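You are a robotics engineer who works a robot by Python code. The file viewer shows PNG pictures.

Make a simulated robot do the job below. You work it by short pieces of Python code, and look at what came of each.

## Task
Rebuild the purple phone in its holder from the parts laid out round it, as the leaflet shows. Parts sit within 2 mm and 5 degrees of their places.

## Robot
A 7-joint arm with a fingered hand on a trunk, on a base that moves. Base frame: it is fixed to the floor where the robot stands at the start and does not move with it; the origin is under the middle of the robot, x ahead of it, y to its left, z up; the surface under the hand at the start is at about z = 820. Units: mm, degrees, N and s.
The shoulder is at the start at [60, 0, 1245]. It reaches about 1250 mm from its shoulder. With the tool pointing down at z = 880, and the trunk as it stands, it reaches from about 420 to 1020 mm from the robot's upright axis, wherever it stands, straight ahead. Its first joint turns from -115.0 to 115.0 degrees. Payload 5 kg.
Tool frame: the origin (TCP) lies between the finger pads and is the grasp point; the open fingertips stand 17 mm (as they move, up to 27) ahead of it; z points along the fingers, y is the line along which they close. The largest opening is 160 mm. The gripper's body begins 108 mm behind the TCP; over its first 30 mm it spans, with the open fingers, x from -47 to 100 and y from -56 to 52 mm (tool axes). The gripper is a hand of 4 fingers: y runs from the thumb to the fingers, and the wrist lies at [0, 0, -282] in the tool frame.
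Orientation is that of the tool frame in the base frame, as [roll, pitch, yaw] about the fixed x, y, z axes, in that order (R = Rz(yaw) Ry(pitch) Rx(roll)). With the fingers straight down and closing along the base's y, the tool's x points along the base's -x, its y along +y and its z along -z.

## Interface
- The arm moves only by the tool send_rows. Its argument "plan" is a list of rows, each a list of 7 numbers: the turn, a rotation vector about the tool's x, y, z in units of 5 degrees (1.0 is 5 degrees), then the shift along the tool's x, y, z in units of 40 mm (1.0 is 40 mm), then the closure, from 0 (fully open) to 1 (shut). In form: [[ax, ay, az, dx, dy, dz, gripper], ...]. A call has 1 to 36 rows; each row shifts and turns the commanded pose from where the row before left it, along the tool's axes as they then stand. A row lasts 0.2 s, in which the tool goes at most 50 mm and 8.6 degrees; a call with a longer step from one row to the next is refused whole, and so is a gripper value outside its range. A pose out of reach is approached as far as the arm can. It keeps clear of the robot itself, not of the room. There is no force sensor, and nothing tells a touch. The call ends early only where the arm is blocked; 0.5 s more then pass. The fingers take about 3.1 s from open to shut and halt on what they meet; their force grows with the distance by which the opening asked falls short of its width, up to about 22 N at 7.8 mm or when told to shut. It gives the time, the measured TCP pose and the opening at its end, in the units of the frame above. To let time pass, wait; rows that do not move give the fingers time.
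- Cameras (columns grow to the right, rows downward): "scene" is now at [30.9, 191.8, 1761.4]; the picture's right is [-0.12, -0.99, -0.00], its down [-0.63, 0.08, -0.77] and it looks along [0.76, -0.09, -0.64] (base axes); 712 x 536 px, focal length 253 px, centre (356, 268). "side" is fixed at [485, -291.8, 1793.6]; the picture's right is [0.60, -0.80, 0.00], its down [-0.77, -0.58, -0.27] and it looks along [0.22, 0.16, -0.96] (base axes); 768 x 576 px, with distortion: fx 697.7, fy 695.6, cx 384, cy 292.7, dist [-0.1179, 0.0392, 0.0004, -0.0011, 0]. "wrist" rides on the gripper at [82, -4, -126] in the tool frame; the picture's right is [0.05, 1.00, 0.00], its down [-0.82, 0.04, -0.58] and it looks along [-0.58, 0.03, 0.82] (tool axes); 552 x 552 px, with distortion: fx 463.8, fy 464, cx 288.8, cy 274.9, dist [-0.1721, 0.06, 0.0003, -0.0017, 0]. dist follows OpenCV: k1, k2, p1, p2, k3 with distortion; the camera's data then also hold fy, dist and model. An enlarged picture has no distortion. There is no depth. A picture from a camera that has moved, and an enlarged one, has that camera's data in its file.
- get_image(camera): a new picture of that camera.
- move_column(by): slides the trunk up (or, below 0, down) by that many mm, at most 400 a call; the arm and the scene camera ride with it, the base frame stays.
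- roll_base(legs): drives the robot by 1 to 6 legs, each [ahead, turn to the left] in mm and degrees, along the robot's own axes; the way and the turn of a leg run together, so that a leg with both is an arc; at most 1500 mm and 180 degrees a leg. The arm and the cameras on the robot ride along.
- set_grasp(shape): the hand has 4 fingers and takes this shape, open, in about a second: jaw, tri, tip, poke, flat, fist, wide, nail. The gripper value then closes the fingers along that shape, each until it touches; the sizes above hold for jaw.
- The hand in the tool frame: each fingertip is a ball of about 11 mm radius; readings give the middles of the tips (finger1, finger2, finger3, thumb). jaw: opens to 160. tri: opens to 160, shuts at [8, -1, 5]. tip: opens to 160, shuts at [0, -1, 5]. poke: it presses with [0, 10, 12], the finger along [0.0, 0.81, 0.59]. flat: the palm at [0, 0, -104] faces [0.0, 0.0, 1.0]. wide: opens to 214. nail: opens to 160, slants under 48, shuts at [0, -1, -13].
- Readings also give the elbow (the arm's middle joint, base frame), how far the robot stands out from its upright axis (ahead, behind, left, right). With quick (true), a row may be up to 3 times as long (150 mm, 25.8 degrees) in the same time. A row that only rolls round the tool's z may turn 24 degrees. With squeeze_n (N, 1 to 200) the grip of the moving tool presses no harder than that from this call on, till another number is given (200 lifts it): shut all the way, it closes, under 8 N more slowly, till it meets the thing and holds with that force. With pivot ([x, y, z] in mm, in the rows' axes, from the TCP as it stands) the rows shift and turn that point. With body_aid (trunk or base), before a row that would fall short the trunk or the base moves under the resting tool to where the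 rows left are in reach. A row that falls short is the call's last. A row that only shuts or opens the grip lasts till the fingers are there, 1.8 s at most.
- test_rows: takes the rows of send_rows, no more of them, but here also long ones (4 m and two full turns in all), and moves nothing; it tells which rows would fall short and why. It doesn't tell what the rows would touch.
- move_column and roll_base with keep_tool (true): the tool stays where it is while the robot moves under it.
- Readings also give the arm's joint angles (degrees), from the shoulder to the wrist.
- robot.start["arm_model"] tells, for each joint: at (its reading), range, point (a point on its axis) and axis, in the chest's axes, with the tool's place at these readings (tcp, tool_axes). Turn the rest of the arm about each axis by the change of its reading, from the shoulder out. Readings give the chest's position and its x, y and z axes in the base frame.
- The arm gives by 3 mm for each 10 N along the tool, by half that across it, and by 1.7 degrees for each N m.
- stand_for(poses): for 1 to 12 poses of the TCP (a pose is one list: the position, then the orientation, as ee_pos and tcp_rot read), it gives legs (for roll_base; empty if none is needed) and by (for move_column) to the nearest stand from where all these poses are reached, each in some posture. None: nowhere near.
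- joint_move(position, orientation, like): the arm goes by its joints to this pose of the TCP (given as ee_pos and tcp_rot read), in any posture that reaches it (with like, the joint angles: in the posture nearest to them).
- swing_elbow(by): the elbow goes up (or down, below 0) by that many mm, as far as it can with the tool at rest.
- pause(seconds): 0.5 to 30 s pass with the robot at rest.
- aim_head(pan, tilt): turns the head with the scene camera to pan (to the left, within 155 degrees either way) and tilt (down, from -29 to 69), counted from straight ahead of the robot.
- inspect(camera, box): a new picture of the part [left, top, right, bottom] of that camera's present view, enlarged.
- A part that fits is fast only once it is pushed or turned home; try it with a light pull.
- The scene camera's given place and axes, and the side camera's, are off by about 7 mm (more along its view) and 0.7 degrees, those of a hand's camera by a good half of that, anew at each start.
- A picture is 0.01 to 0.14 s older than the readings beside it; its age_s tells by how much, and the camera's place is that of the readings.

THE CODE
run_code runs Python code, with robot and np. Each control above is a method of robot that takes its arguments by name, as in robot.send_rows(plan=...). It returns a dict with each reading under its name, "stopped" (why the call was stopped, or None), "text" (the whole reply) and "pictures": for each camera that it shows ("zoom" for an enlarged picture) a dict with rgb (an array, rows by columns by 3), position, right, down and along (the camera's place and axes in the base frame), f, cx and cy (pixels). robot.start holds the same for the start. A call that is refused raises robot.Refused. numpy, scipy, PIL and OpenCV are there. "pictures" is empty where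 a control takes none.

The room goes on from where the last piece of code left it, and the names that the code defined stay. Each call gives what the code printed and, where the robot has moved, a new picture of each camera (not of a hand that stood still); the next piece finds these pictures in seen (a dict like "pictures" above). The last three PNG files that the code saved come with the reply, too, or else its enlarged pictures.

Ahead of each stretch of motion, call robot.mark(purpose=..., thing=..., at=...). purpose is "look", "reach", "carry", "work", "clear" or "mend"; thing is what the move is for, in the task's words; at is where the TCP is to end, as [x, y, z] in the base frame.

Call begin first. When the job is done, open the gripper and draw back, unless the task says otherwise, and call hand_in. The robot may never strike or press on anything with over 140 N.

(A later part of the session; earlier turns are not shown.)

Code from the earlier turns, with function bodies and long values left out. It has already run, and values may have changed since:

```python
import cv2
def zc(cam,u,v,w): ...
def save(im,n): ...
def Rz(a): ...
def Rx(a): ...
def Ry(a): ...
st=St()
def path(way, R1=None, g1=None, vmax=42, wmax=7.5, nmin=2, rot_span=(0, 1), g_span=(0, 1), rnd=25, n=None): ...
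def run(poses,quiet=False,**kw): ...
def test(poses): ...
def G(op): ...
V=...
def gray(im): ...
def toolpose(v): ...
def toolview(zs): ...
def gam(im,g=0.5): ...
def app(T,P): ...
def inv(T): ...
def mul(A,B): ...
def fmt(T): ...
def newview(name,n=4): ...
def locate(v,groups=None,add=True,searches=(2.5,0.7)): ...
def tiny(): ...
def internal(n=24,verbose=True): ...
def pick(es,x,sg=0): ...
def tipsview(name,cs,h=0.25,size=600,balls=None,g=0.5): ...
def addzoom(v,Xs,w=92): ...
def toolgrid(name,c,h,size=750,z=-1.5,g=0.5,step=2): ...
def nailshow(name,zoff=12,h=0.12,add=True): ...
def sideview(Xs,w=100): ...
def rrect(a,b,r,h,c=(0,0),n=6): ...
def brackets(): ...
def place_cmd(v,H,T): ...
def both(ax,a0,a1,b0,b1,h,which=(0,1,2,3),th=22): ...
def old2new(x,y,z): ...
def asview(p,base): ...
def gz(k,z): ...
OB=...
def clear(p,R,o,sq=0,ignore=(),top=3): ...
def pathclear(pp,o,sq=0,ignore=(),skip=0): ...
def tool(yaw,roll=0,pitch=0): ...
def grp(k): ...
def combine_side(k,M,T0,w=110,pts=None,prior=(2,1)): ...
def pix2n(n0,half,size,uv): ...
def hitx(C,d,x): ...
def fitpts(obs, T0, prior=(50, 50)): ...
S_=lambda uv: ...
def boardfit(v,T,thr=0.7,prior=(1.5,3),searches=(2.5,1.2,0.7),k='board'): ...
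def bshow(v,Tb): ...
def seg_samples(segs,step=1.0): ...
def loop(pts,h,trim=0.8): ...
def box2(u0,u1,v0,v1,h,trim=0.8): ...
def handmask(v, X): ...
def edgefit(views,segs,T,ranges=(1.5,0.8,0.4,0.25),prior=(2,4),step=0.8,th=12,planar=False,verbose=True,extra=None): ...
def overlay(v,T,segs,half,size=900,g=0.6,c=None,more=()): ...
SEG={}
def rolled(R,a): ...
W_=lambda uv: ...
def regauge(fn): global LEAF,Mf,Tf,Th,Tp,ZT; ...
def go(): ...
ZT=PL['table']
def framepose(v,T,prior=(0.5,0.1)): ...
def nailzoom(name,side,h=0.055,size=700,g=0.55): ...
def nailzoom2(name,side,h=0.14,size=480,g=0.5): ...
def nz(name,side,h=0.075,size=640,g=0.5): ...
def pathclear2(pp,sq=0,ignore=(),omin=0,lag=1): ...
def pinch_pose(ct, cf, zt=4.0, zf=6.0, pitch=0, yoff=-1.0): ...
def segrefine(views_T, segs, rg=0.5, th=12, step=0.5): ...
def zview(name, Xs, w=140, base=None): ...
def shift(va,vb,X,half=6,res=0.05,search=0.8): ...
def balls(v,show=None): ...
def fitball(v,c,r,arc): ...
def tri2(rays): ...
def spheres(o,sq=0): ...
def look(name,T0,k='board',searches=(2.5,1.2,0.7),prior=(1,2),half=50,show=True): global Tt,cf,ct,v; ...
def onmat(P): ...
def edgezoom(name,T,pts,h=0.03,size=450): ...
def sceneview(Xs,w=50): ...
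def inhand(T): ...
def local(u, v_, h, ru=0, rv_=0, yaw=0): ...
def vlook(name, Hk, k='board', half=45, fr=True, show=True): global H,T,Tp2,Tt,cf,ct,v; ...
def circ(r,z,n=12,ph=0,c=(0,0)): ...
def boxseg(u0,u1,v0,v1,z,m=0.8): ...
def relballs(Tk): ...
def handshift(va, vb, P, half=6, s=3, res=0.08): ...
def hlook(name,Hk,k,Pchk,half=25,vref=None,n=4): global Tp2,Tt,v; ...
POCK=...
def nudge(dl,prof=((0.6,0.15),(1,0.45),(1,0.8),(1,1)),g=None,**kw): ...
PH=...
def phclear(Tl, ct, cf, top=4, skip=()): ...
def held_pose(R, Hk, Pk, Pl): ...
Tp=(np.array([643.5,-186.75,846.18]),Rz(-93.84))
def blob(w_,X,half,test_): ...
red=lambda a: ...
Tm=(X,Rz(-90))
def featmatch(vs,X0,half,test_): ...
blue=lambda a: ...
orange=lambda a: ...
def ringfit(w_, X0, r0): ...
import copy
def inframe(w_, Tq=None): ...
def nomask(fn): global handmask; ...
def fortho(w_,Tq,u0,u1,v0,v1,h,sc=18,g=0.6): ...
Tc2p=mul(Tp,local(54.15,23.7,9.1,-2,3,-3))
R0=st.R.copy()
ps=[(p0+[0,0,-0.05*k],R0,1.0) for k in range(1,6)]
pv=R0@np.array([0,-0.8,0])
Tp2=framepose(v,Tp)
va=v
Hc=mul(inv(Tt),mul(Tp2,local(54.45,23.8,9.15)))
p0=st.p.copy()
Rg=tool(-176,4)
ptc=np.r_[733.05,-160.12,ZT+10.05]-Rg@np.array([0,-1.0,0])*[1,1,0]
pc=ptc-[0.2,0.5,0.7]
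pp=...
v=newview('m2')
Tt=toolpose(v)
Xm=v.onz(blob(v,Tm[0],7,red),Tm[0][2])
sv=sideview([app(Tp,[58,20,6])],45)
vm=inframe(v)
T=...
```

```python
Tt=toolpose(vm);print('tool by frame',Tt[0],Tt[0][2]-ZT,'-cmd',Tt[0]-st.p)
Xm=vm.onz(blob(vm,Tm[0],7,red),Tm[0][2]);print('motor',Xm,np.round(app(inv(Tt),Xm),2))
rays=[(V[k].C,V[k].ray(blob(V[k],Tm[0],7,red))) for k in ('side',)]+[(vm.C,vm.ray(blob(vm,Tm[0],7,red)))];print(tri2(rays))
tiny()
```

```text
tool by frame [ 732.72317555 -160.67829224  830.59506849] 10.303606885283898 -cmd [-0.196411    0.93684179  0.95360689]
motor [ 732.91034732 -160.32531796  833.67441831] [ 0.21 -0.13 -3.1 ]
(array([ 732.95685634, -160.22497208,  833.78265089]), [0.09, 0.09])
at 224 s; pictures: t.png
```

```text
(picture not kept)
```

```python
p0=st.p.copy()
r=run([(p0+[0,0,-0.04*k],st.R.copy(),1.0) for k in range(1,7)],squeeze_n=4)
v=newview('m3');addzoom(v,[Tm[0]]);vm=inframe(v);Tt=toolpose(vm);ct,cf=balls(v)
Xm=vm.onz(blob(vm,Tm[0],7,red),Tm[0][2]);print('motor',Xm,np.round(app(inv(Tt),Xm),2),'TCP h',Tt[0][2]-ZT)
ia=overlay(vm,Tm,SEG['motor']+circ(4.75,-0.5,16),14,600)
robot.mark(purpose='carry',thing='red motor',at=list(app(Tp,[41.4,23.55,8])))
p0=st.p.copy();va=v
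r=run([(p0+[0,0,d],st.R.copy(),1.0) for d in (1.5,5,11,17,21)],quiet=True)
v=newview('m4',2);Hm=mul(inv(Tt),Tm);addzoom(v,[app(toolpose(v),Hm[0])])
print(handshift(va,v,app(Hm,[0,3.8,-1]),2.5))
PH['cam2']=(48.3,60.1,17.9,29.7,7.8);PH['lens2']=('c',54.2,23.8,3.9,10.9)
for yaw in (-64,-225,-235,-245,-255,-265,-275):
    row=[]
    for ro in (-6,-4,-2,0,2,4):
        R_=tool(yaw,ro);Tq=held_pose(R_,Hm,[0,0,-3.4],[41.4,23.55,7.0])
        row.append(phclear(mul(inv(Tp),Tq),[0,-14.7,-13.3],[0,11.4,-11.0],1)[0])
    print(yaw,row)
save(np.hstack([ia,overlay(v,mul(toolpose(v),Hm),SEG['motor']+circ(4.75,-0.5,16),14,600)]),'a.png')
```

```text
t 225.9 stop None pos [ 733.1 -160.6  829. ] d [ 0.18  1.02 -0.4 ] drot [-0.01  0.1   0.  ] open 1.3 
 tips [[31.1, 108.5, -3.4], [-0.5, 11.1, -10.5], [-30.0, 112.2, -3.8], [0.4, -13.7, -13.7]] J [-7.0, 58.4, -26.0, 97.3, 36.3, 31.5, 46.8]
too few 1
  thumb [  0.   -14.74 -13.23] read [  0.4 -13.7 -13.7] finger [  0.    11.43 -10.93] read [ -0.5  11.1 -10.5]
motor [ 733.92190225 -159.44220304  833.67441831] [ 0.89 -0.77 -4.74] TCP h 8.708538394897118
(array([0.04, 0.04]), 0.76)
-64 [(-4.69, 'f', 'rim+v'), (-4.19, 'f', 'rim+v'), (-3.69, 'f', 'rim+v'), (-3.2, 'f', 'rim+v'), (-2.72, 'f', 'rim+v'), (-2.24, 'f', 'rim+v')]
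-225 [(-4.09, 'f', 'lens2'), (-3.87, 'f', 'lens2'), (-3.64, 'f', 'lens2'), (-3.39, 'f', 'lens2'), (-3.38, 't', 'rim+v'), (-3.99, 't', 'rim+v')]
-235 [(-2.44, 'f', 'lens2'), (-2.31, 'f', 'lens2'), (-2.71, 't', 'rim+v'), (-3.25, 't', 'rim+v'), (-3.81, 't', 'rim+v'), (-4.36, 't', 'rim+v')]
-245 [(-1.87, 't', 'rim+v'), (-2.38, 't', 'rim+v'), (-2.89, 't', 'rim+v'), (-3.4, 't', 'rim+v'), (-3.91, 't', 'rim+v'), (-4.43, 't', 'rim+v')]
-255 [(-1.96, 't', 'rim+v'), (-2.43, 't', 'rim+v'), (-2.91, 't', 'rim+v'), (-3.4, 't', 'rim+v'), (-3.91, 't', 'rim+v'), (-4.43, 't', 'rim+v')]
-265 [(-1.97, 't', 'rim+v'), (-2.43, 't', 'rim+v'), (-2.91, 't', 'rim+v'), (-3.4, 't', 'rim+v'), (-3.91, 't', 'rim+v'), (-4.41, 't', 'rim+v')]
-275 [(-1.97, 't', 'rim+v'), (-2.43, 't', 'rim+v'), (-2.91, 't', 'rim+v'), (-3.4, 't', 'rim+v'), (-3.9, 't', 'rim+v'), (-4.39, 't', 'rim+v')]
at 227 s; pictures: scene, wrist, side, a.png
```

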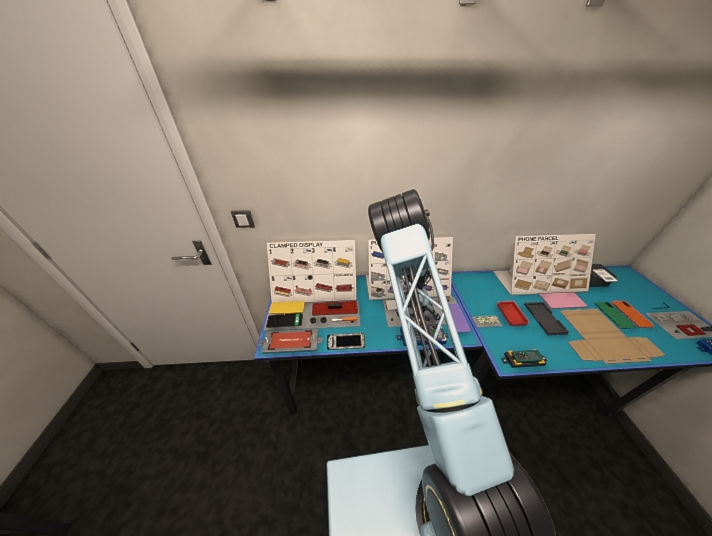

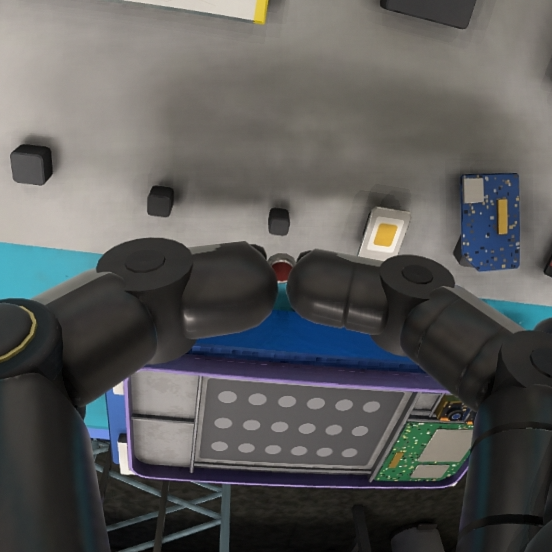

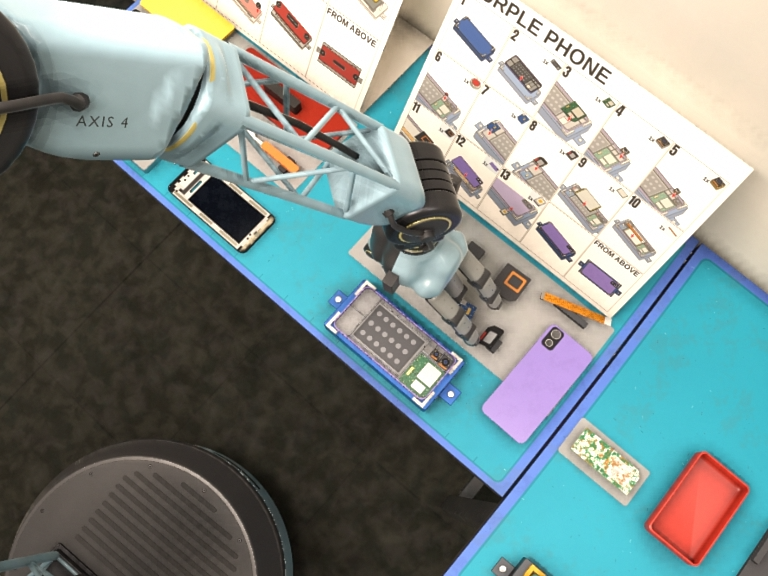

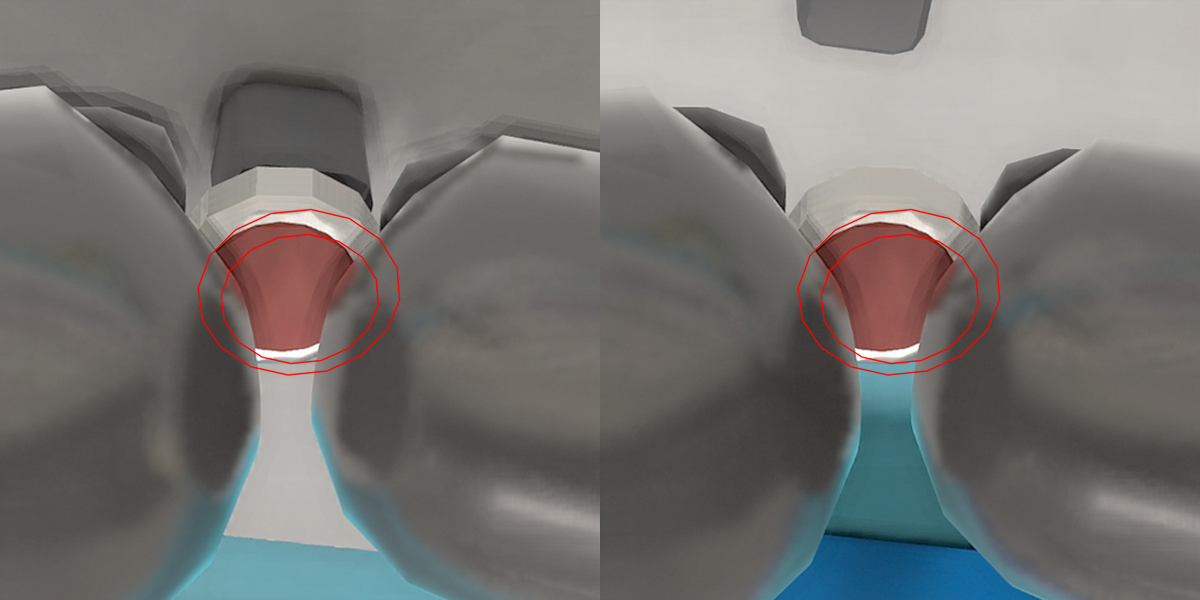

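```python
def toolfit(w_,segs,H0,ranges=(0.8,0.4,0.2),th=8):
    tv=toolview(w_.zs);tv.info=None
    return nomask(lambda:edgefit([tv],segs,H0,ranges=ranges,planar=True,step=0.25,th=th))
Hm=(np.array([0.2,-0.8,-3.05]),Hm[1])
arcs=[s for s in circ(3.7,0,36) if abs((s[0][0]+s[1][0])/2)<(2.2 if s[0][1]>0 else 1.2)]
Hm=toolfit(v,arcs,Hm);Hm=(Hm[0],mul(inv(Tt),Tm)[1]);print(fmt(Hm))
ia=overlay(v,mul(toolpose(v),Hm),SEG['motor']+circ(4.85,-0.6,16)+circ(4.85,-3.3,16),10,600)
R_=tool(-245,-2);Tq=held_pose(R_,Hm,[0,0,-1.7],[41.4,23.55,9.0])
print(phclear(mul(inv(Tp),Tq),[0,-14.7,-13.3],[0,11.4,-11.0]))
pc=Tq[0]+[0,0,3.0]-[-0.1,0.95,0.5]
pp=path([[728,-165,868],[690,-205,874],[pc[0]+3,pc[1]+2,869],pc],R1=R_,vmax=22,rot_span=(0.0,0.88),rnd=14)
pathclear2(pp,sq=4,omin=2,ignore=('motor',));test(pp)
r=run(pp)
L=hlook('m5',Hm,'motor',[0,3.8,-1],vref=va);print('centre',np.round(app(L,[0,0,-1.7]),2))
save(np.hstack([ia,overlay(v,mul(toolpose(v),Hm),SEG['motor'],20,600,0.6,more=[(Tp2,POCK['cam2']+POCK['motor']+SEG['frame'])])]),'a.png')
```

```text
edgefit n [24] inl [23] sd [0.03 0.08 2.   4.   4.   3.55]
[-0.56 -1.11 -3.05] rpy [179.82  -4.    94.01]
[(-0.93, 't', 'rim+v'), (0.55, 'f', 'lens2'), (0.73, 'f', 'cam2'), (1.04, 'f', 'lrib')]
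path min [((1.3, 'ftip', 'frame'), 15), ((2.5, 'ftip', 'frame'), 14), ((6.1, 'ftip', 'frame'), 13), ((7.0, 'spare', 'frame'), 3)] rows 16
every row is in reach
fingertips at the last pose, as now bent (base frame): [[581.0, -303.0, 854.0], [653.0, -236.0, 867.0], [555.0, -248.0, 853.0], [675.0, -226.0, 871.0]]
t 230.9 stop None pos [ 662.8 -230.3  854.8] d [-0.69  1.29 -1.48] drot [-0.08  0.18  0.2 ] open 1.3 
 tips [[29.8, 105.3, -1.0], [-0.5, 11.1, -10.5], [-30.0, 104.9, -0.4], [0.4, -13.7, -13.7]] J [-5.5, 56.4, -35.7, 105.8, 57.5, 36.8, 87.9]
  n=34 good=23 med=0.089 sd [0.04 0.02 0.05 0.03 0.06 0.02]
  m5 tool [ 662.94 -230.75  856.62] | -meas [ 0.14 -0.45  1.82] [-0.06 -0.28 -0.03] | -cmd [-0.55  0.85  0.34] [-0.14 -0.1   0.17]
in-hand shift (array([-0.04, -0.04]), 0.47)
  n=36 good=34 med=0.017 sd [0.03 0.07 0.07 0.04 0.04 0.03]
frame [ 643.52 -186.53  845.86] rpy [  0.17  -0.07 -93.84] motor in frame [41.84 22.98 13.73] rpy [ -0.29   5.91 -65.01] h by world 13.53
centre [41.76 23.13 12.04]
at 231 s; pictures: scene, wrist, side, a.png
```

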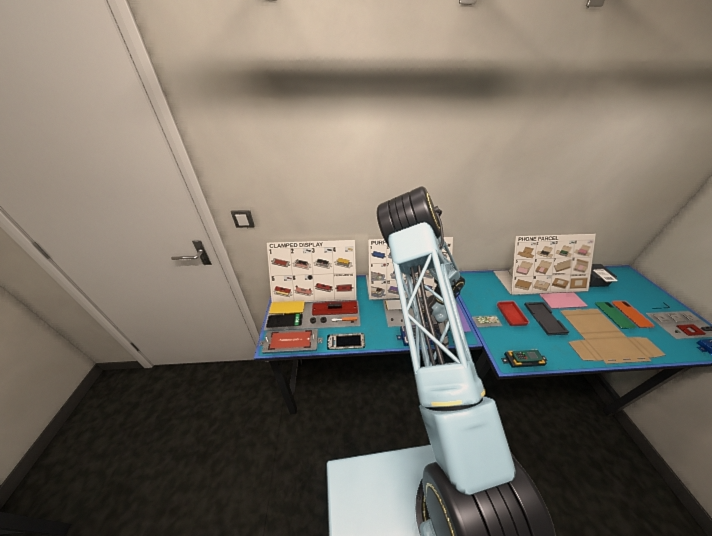

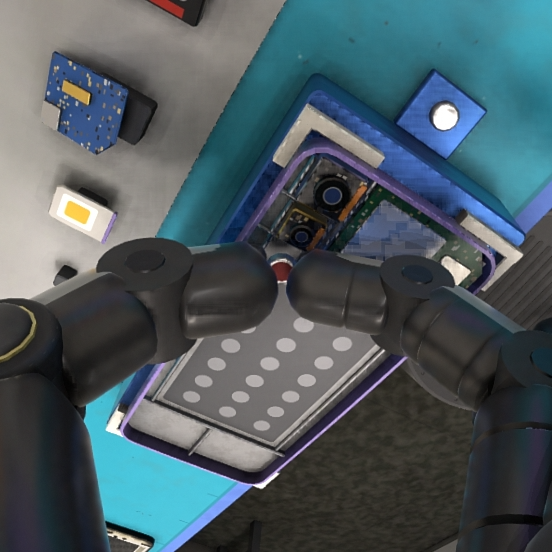

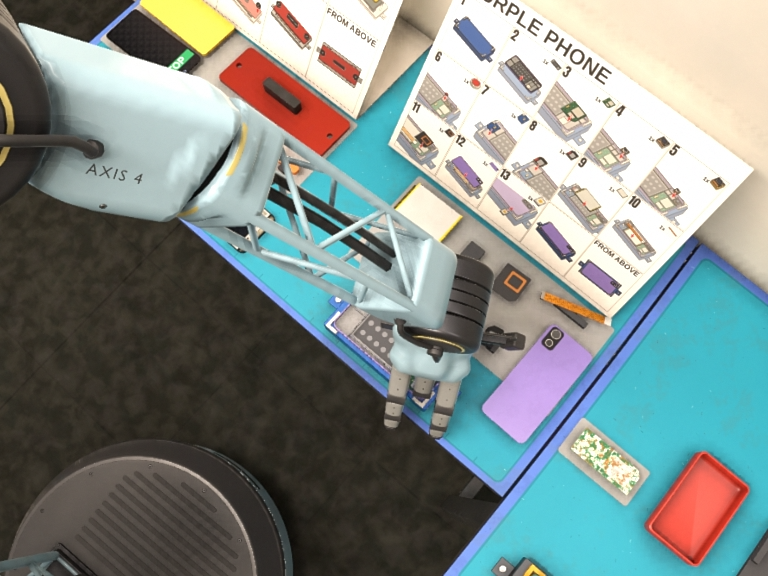

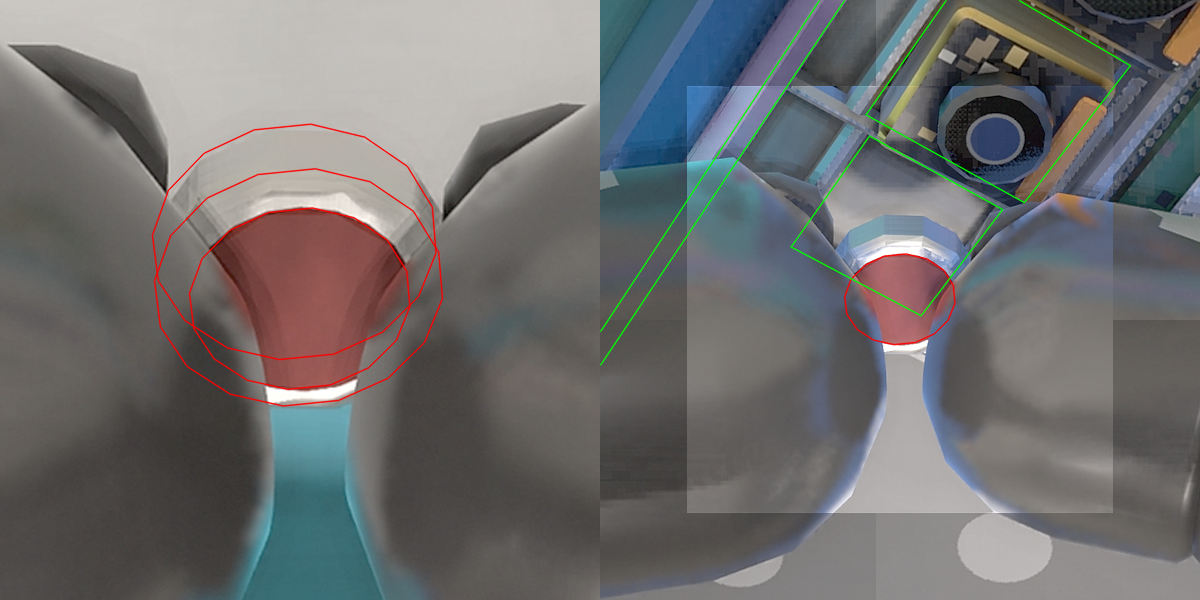

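```python
w2=inframe(V['m2']);T2=toolpose(w2)
w3=copy.copy(V['m3']);w3.C=w2.C.copy();w3.R=w2.R.copy();w3=inframe(w3);T3=toolpose(w3);print(fmt(T2),fmt(T3))
for w_,Tq in ((w2,T2),(w3,T3)):
    Tq_=nomask(lambda:edgefit([w_],arcs,(Tm[0],mul(Tq,Hm)[1]),ranges=(1.2,0.6,0.3,0.2),planar=True,step=0.25,th=8));print(np.round(Tq_[0],2),np.round(app(inv(Tq),Tq_[0]),2))
save(np.hstack([overlay(w_,Tm,SEG['motor'],12,700,0.6) for w_ in (w2,w3)]),'a.png')
```

```text
n=42 good=40 med=0.015 sd [0.06 0.01 0.03 0.02 0.03 0.03]
  n=42 good=40 med=0.015 sd [0.06 0.01 0.03 0.02 0.03 0.03]
[ 732.72 -160.68  830.6 ] rpy [176.05   0.12   4.04] [ 732.72 -160.77  830.56] rpy [176.05   0.1    4.03]
  edgefit n [24] inl [24] sd [0.03 0.07 2.   4.   4.   3.65]
[ 732.87 -160.33  833.67] [ 0.16 -0.12 -3.1 ]
  edgefit n [23] inl [23] sd [0.03 0.08 2.   4.   4.   3.7 ]
[ 732.17 -159.48  833.67] [-0.46 -1.11 -3.2 ]
at 231 s; pictures: a.png
```

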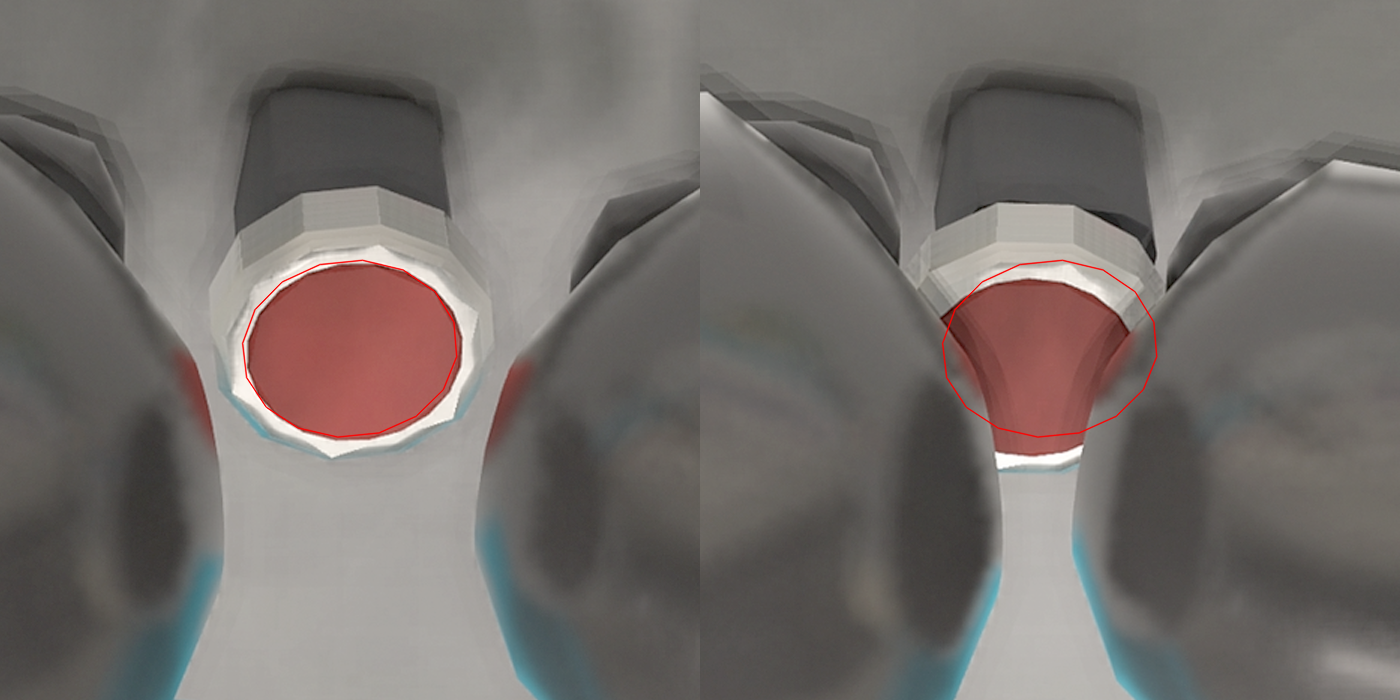

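```python
Hm=(np.array([-0.5,-1.11,-3.15]),Hm[1])
r=nudge([-0.25,0.0,-3.3],prof=((1,0.25),(1,0.6),(1,0.9),(1,1)))
L=hlook('m6',Hm,'motor',[0,3.8,-1],vref=va,n=3);B=app(L,[0,0,-1.7]);print('centre',np.round(B,2));ct,cf=balls(v)
save(overlay(v,mul(toolpose(v),Hm),SEG['motor'],16,600,0.6,more=[(Tp2,POCK['cam2']+POCK['motor']+SEG['frame'])]),'a.png')
```

```text
t 231.7 stop None pos [ 663.2 -231.   853.3] d [-0.3   0.34  0.32] drot [-0.08  0.18  0.2 ] open 1.3 
 tips [[29.8, 105.3, -1.0], [-0.5, 11.1, -10.5], [-30.0, 104.9, -0.4], [0.4, -13.7, -13.7]] J [-5.4, 56.6, -35.6, 105.8, 57.6, 36.6, 87.8]
  n=40 good=23 med=0.078 sd [0.02 0.02 0.04 0.01 0.04 0.01]
  m6 tool [ 663.02 -231.08  854.06] | -meas [-0.18 -0.08  0.76] [ 0.04 -0.13 -0.02] | -cmd [-0.48  0.26  1.07] [-0.04  0.05  0.18]
in-hand shift (array([-0.04, -0.04]), 0.7)
  n=36 good=36 med=0.016 sd [0.03 0.07 0.07 0.04 0.04 0.03]
frame [ 643.56 -186.57  846.11] rpy [  0.06   0.03 -93.82] motor in frame [42.18 23.03 11.13] rpy [ -0.3    5.86 -65.01] h by world 11.06
centre [42.1  23.19  9.44]
  thumb [  0.   -14.78 -13.38] read [  0.4 -13.7 -13.7] finger [  0.    11.46 -11.13] read [ -0.5  11.1 -10.5]
at 232 s; pictures: scene, wrist, side, a.png
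```

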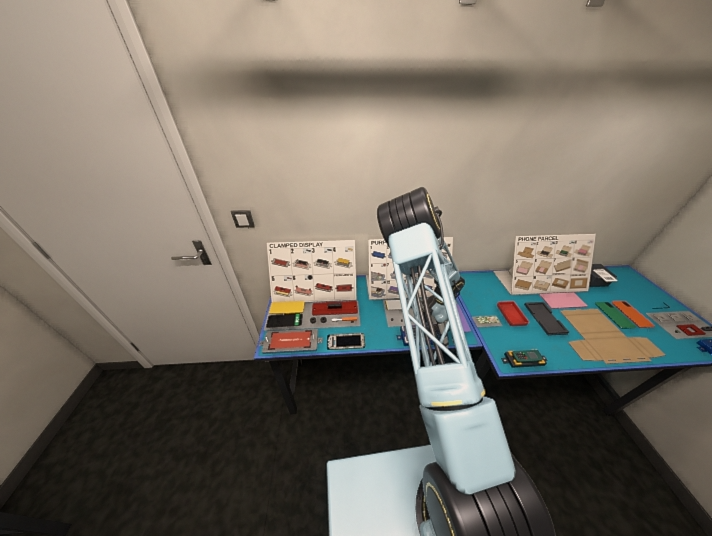

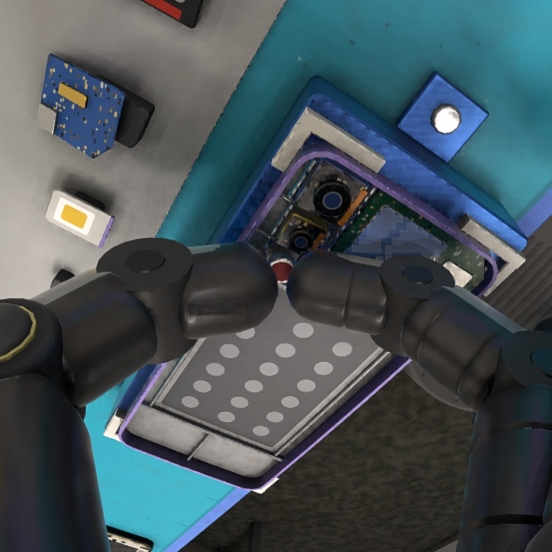

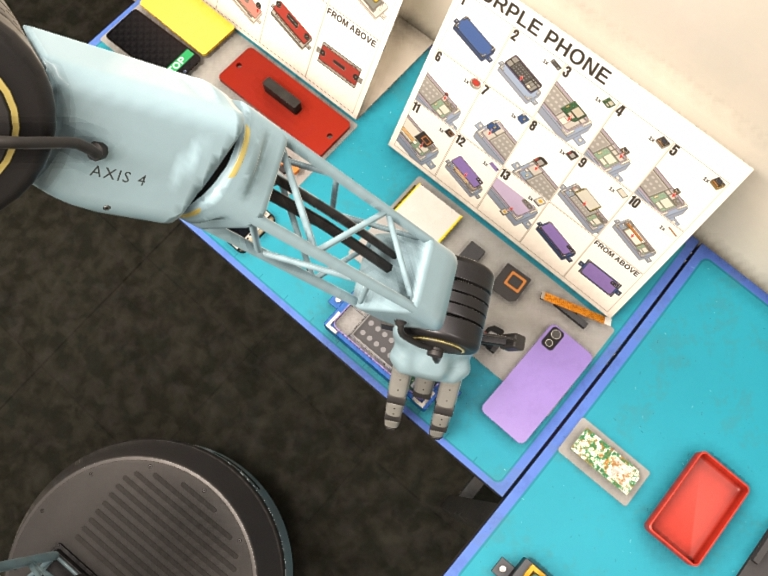

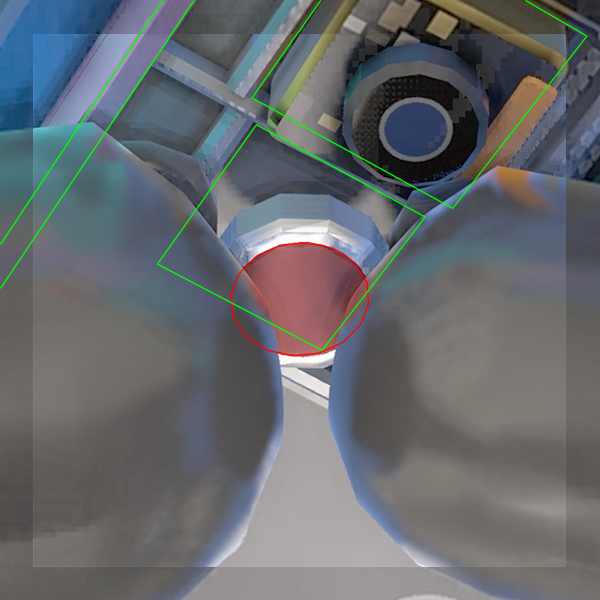

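```python
r=nudge([-0.65,0.0,-0.4],prof=((1,1),))
L=hlook('m7',Hm,'motor',[0,3.8,-1],vref=va,n=3);B=app(L,[0,0,-1.7]);print('centre',np.round(B,2));tiny()
if abs(B[0]-41.5)<0.27 and abs(B[1]-23.2)<0.3:
    robot.mark(purpose='clear',thing='red motor',at=list(st.p+[0,0,14]))
    p0=st.p.copy()
    r=run([(p0+[0,0,0.01*k],st.R.copy(),G(7)) for k in range(1,4)]+[(p0+[0,0,d],st.R.copy(),G(o)) for d,o in ((1.5,7),(5,12),(10,16),(14,16),(15,16))])
    v=newview('m8',3);locate(v,add=False);addzoom(v,[app(Tp,[43,23,6])]);vm=inframe(v)
    X=app(inv(Tp),vm.onz(blob(vm,app(Tp,[41.4,23.5,6]),6,red),846.18+6.05));print('motor',X)
    save(overlay(vm,mul(Tp,local(X[0],X[1],6.05)),SEG['motor']+circ(4.85,-0.6,16),16,800,0.6,more=[(Tp,POCK['motor'])]),'a.png')
```

```text
t 232.2 stop None pos [ 663.7 -230.   853.3] d [0.15 0.69 0.72] drot [-0.08  0.18  0.2 ] open 1.6 
 tips [[29.8, 105.3, -1.0], [-0.5, 11.1, -10.5], [-30.0, 104.9, -0.4], [0.4, -13.7, -13.7]] J [-5.4, 56.6, -35.5, 105.8, 57.7, 36.5, 87.8]
  n=41 good=23 med=0.104 sd [0.02 0.02 0.04 0.01 0.03 0.  ]
  m7 tool [ 663.3  -230.4   853.64] | -meas [-0.4  -0.4   0.34] [ 0.03 -0.15 -0.02] | -cmd [-0.25  0.3   1.05] [-0.05  0.03  0.18]
in-hand shift (array([0.36, 0.12]), 0.69)
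  n=36 good=36 med=0.012 sd [0.03 0.07 0.07 0.04 0.04 0.03]
frame [ 643.54 -186.24  846.16] rpy [  0.04   0.02 -93.79] motor in frame [41.82 23.27 10.66] rpy [ -0.29   5.9  -65.05] h by world 10.64
centre [41.74 23.43  8.97]
t 234.9 stop None pos [ 664.7 -231.1  867.6] d [ 1.15 -0.41  0.02] drot [-0.08  0.18  0.2 ] open 15.2 
 tips [[29.5, 125.4, -15.0], [0.4, 17.4, -10.6], [-30.4, 121.7, -12.0], [0.6, -21.5, -13.4]] J [-6.1, 55.5, -36.5, 106.1, 56.6, 37.4, 88.7]
  n=45 good=25 med=0.102 sd [0.03 0.02 0.04 0.01 0.03 0.  ]
  m8 tool [ 663.63 -230.31  868.11] | -meas [-1.07  0.79  0.51] [ 0.02 -0.12 -0.01] | -cmd [0.08 0.38 0.52] [-0.06  0.06  0.19]
  n=33 good=33 med=0.013 sd [0.03 0.07 0.08 0.04 0.05 0.02]
motor [41.11764394 24.0210731   6.05      ]
at 235 s; pictures: scene, wrist, side, t.png, a.png
```

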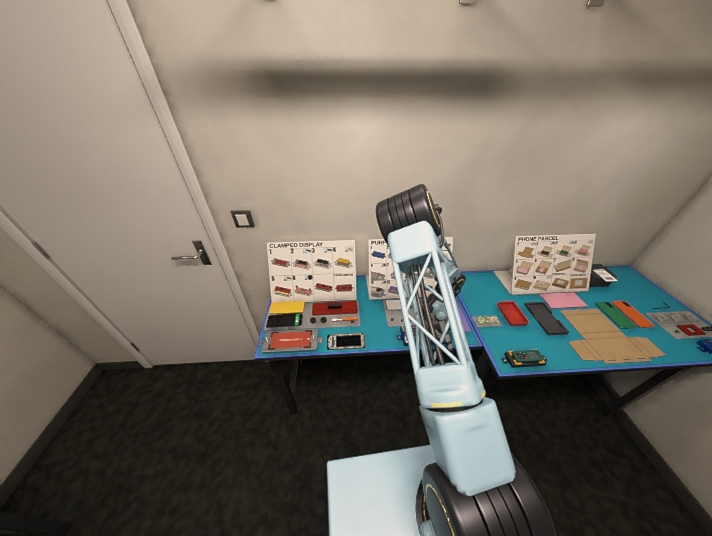

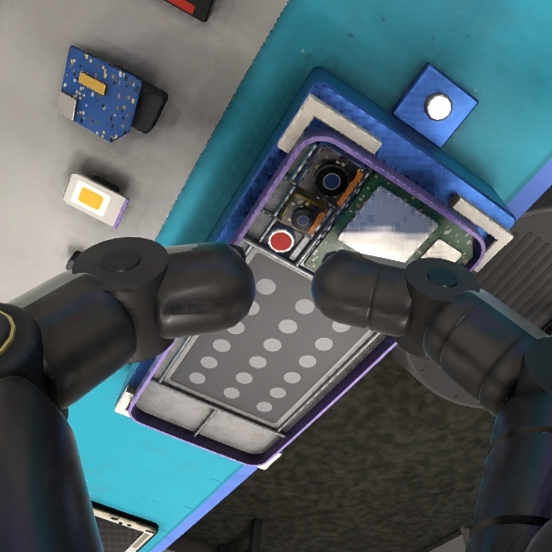

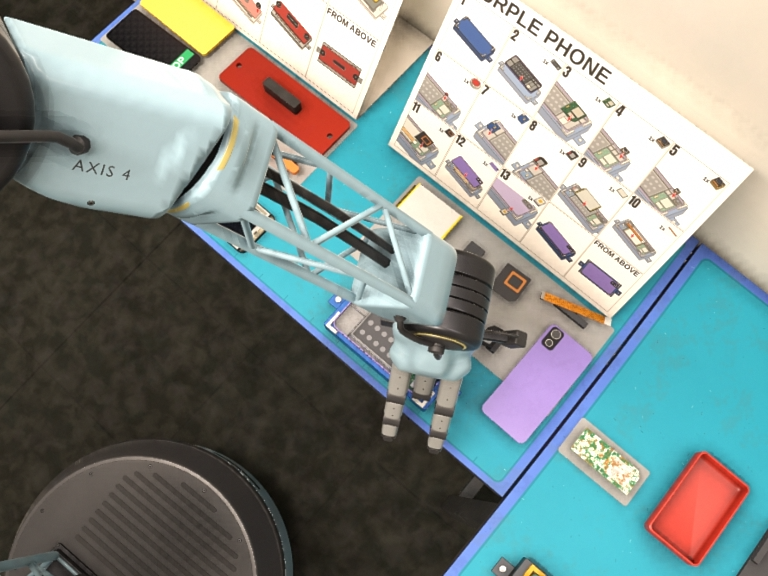

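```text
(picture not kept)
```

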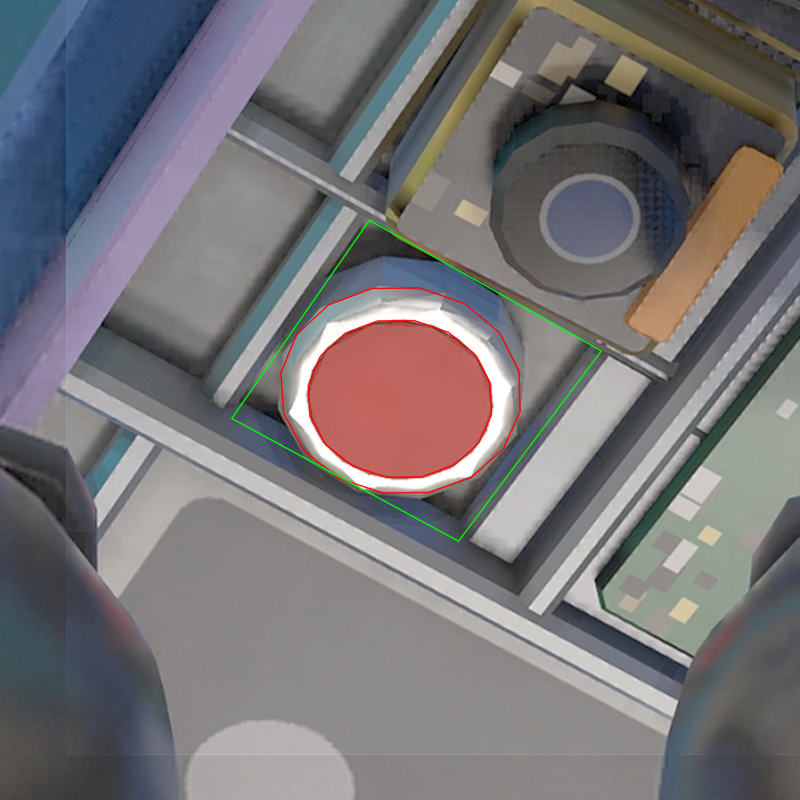

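```python
PH['motor']=('c',41.2,23.9,4.9,6.1);OB.pop('motor',None);OB['st3']=((np.array([733,-160,0.]),Rz(-94)),3.3,3.3,9.9)
for k in ('sub','spk'):
    Xs=np.array([L['X'] for L in grp(k)]);print(k,len(Xs));print(np.round(Xs-[0,0,ZT],1).tolist())
vf=inframe(V['m2']);vf2=inframe(V['m8']);sv=sideview([app(Tp,[-65,0,3]),app(Tp,[-20,0,3])],70)
save(np.vstack([np.hstack([fortho(w_,Tp,-85,-45,-40,40,h,8,g_) for w_,g_ in ((sv,0.8),(vf,0.6),(vf2,0.6),(inframe(V['d9']),0.6),(inframe(V['m1']),0.6))]) for h in (2.6,5.5)]),'a.png')
z2=zc('side',500,125,75)['rgb'];z3=zc('side',535,175,75)['rgb'];z4=zc('side',585,205,75)['rgb'];z5=zc('side',635,240,75)['rgb']
save(np.vstack([np.hstack([z2,z3]),np.hstack([z4,z5])]),'b.png')
```

```text
sub 6
[[740.6, -241.3, 14.0], [749.5, -225.8, 9.8], [751.3, -241.9, 8.5], [738.6, -236.5, 13.9], [734.8, -243.5, 15.7], [745.9, -244.5, 10.0]]
spk 7
[[739.9, -292.6, 17.0], [725.2, -282.5, 9.8], [723.8, -291.8, 16.7], [740.9, -283.1, 10.9], [750.6, -282.7, 10.2], [744.6, -276.8, 5.7], [719.3, -275.8, 5.2]]
  n=42 good=40 med=0.015 sd [0.06 0.01 0.03 0.02 0.03 0.03]
  n=33 good=33 med=0.013 sd [0.03 0.07 0.08 0.04 0.05 0.02]
  n=30 good=30 med=0.018 sd [0.05 0.07 0.08 0.05 0.05 0.04]
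  n=42 good=41 med=0.015 sd [0.05 0.01 0.04 0.03 0.03 0.03]
  n=30 good=30 med=0.018 sd [0.05 0.07 0.08 0.05 0.05 0.04]
  n=42 good=41 med=0.015 sd [0.05 0.01 0.04 0.03 0.03 0.03]
at 235 s; pictures: a.png, b.png
```

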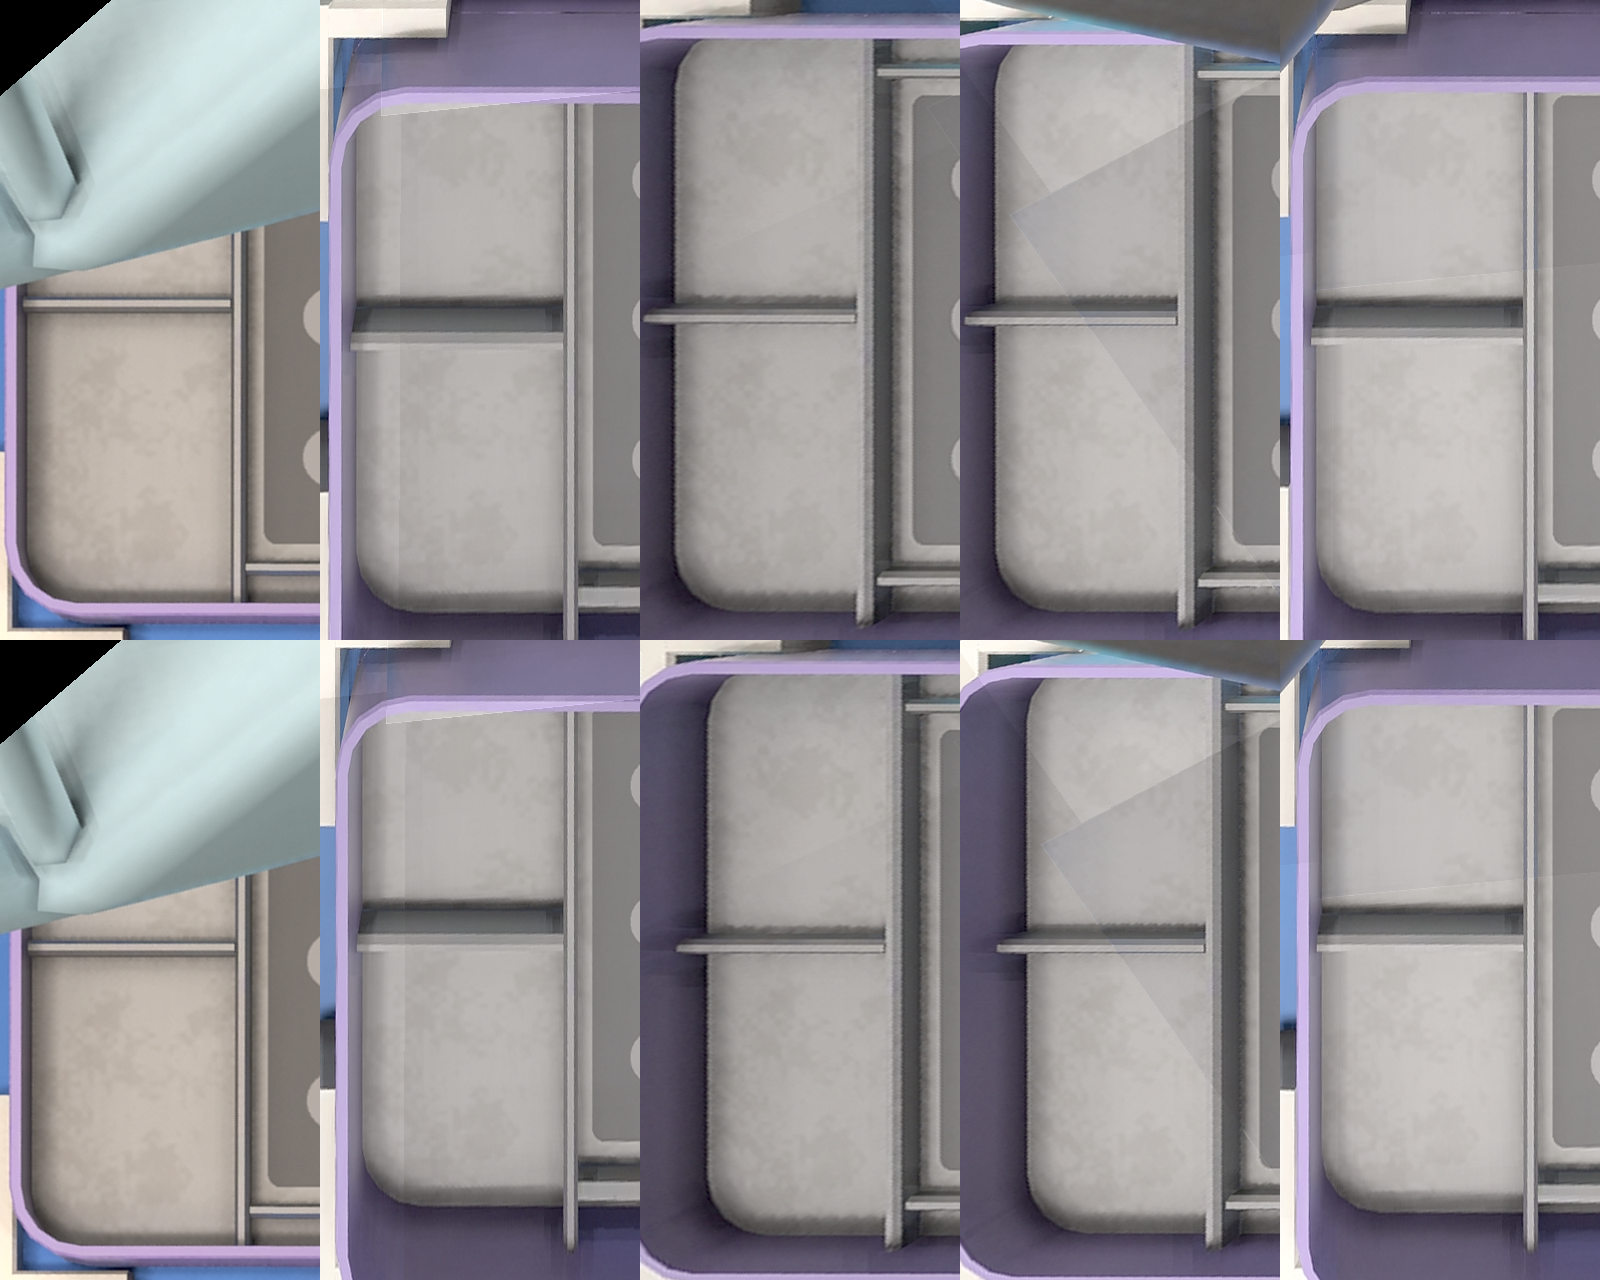

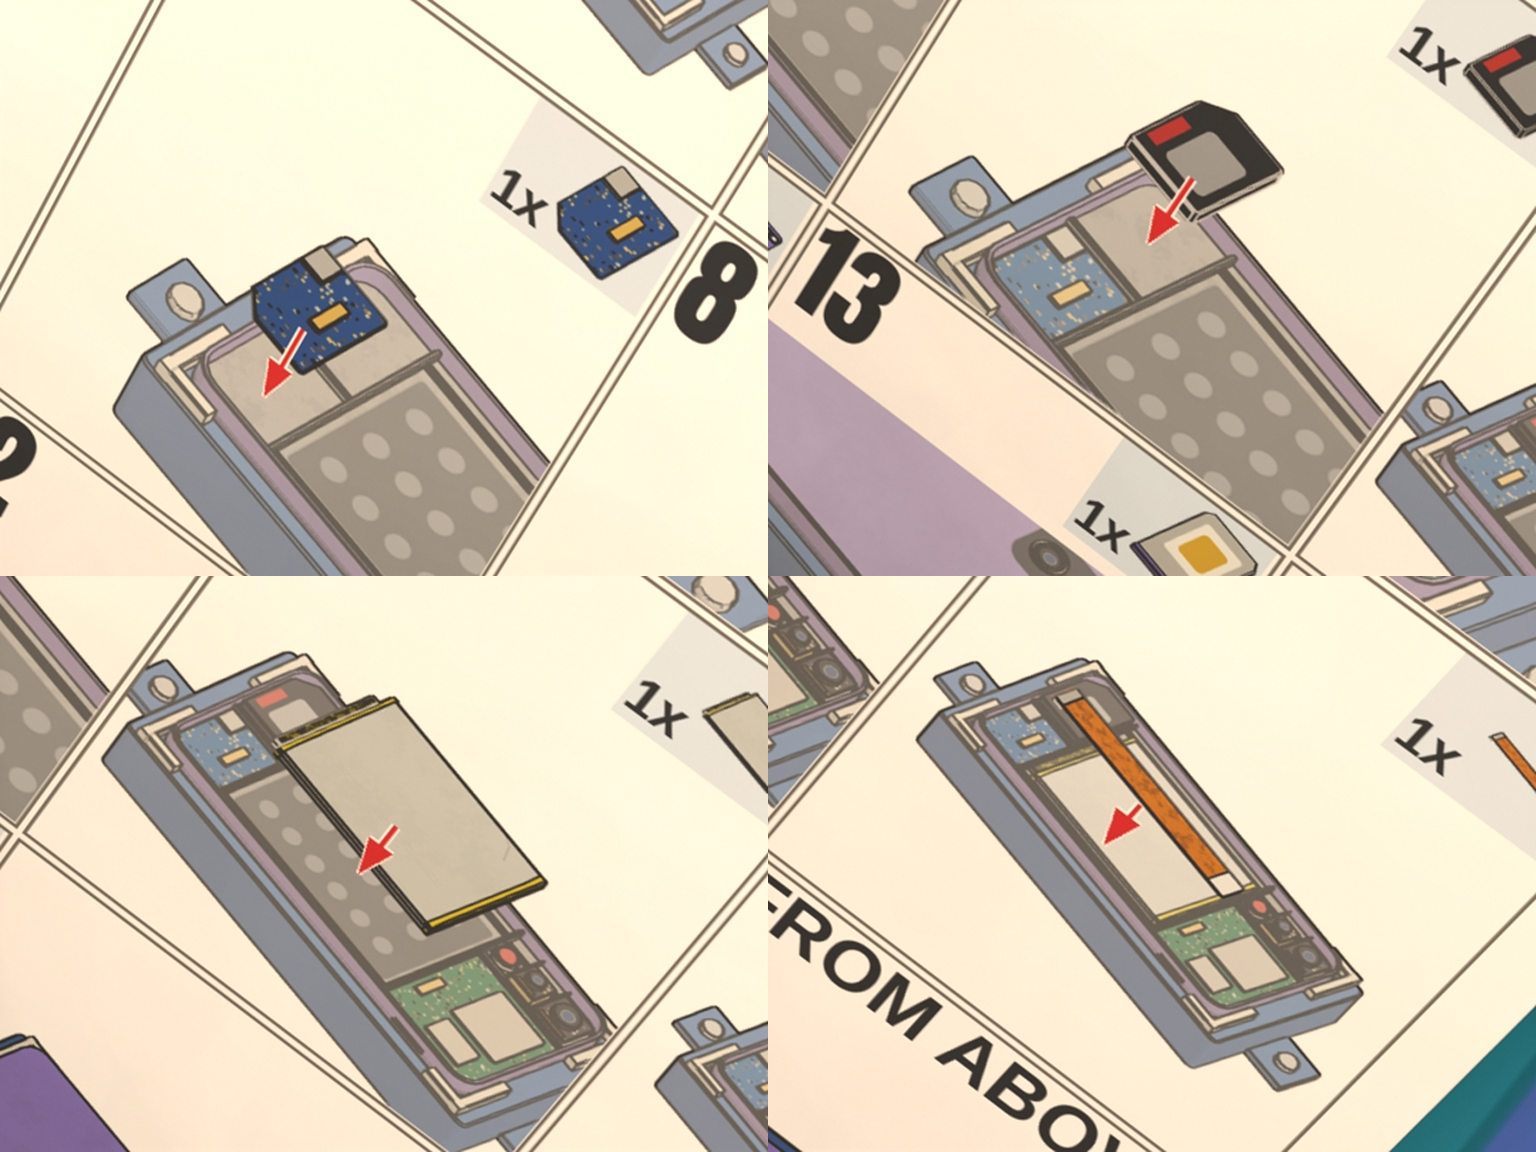

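```python
from scipy.optimize import minimize
def portho(w_,Tq,u0,u1,v0,v1,z=0,sc=6):
    uu,vv_=np.meshgrid(u0+(np.arange(int((u1-u0)*sc))+.5)/sc,v1-(np.arange(int((v1-v0)*sc))+.5)/sc)
    X=np.stack([uu,vv_,np.full_like(uu,z)],-1)@Tq[1].T+Tq[0];return w_.sample(X)[0]
def hpf(im,s=6):
    g=np.log(gray(im).astype(np.float32)+10);g=cv2.GaussianBlur(g,(0,0),0.9)-cv2.GaussianBlur(g,(0,0),s);return g
def fitplane(vs,T0,box,maskf=None,sc=5):
    def mk(x): return (T0[0]+T0[1][:,2]*x[0],T0[1]@Rx(x[1])@Ry(x[2]))
    def f(x):
        Is=[hpf(portho(w_,mk(x),*box,sc=sc)) for w_ in vs]
        if maskf is not None: Is=[a[maskf(a.shape)] for a in Is]
        Is=[(a-a.mean())/a.std() for a in Is];return -np.mean([np.mean(Is[i]*Is[j]) for i in range(len(Is)) for j in range(i)])
    best=min(((f([d,0,0]),d) for d in np.arange(-2,2.01,0.25)))
    so=minimize(f,[best[1],0,0],method='Nelder-Mead',options=dict(initial_simplex=np.array([[0,0,0],[.3,0,0],[0,2,0],[0,0,2]])+[best[1],0,0],xatol=0.02,fatol=1e-4,maxfev=200))
    print('plane ncc %.2f'%-so.fun,np.round(so.x,2));return mk(so.x)
def planeT(Xs,yaw):
    c=Xs.mean(0);n=np.linalg.svd(Xs-c)[2][2];n*=np.sign(n[2]);u_=Rz(yaw)[:,0];u_=u_-n*(u_@n);u_/=np.linalg.norm(u_);return (c,np.c_[u_,np.cross(n,u_),n])
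Ts=planeT(np.array([L['X'] for L in grp('sub')])[[0,2,3,4,5]],-90);Ts=(Ts[0]+Ts[1]@[-3.5,0,0],Ts[1]);print(fmt(Ts))
vsub=[V[k] for k in ('b34','b41','d5','d9','m8')]
Ts=fitplane(vsub,Ts,(-9,9,-13,6));print(fmt(Ts))
def gridim(im,u0,v1,sc,gs=5):
    im=np.ascontiguousarray(im)
    for a in np.arange(np.ceil(u0/gs)*gs,u0+im.shape[1]/sc,gs): c=int((a-u0)*sc);cv2.line(im,(c,0),(c,8),(255,0,0),1);cv2.putText(im,'%g'%a,(c-8,20),0,0.35,(255,0,0),1)
    for a in np.arange(np.floor(v1/gs)*gs,v1-im.shape[0]/sc,-gs): c=int((v1-a)*sc);cv2.line(im,(0,c),(8,c),(255,0,0),1);cv2.putText(im,'%g'%a,(10,c+4),0,0.35,(255,0,0),1)
    return im
save(np.hstack([gridim(gam(portho(w_,Ts,-18,18,-24,26,sc=12),0.7),-18,26,12) for w_ in [V['side']]+vsub[1:4]]),'a.png')
```

```text
[ 742.28 -238.04  832.85] rpy [-24.71   2.26 -91.04]
plane ncc 0.74 [ 0.39  1.75 -2.52]
[ 742.44 -238.06  833.21] rpy [-22.94  -0.06 -90.06]
at 235 s; pictures: a.png
```

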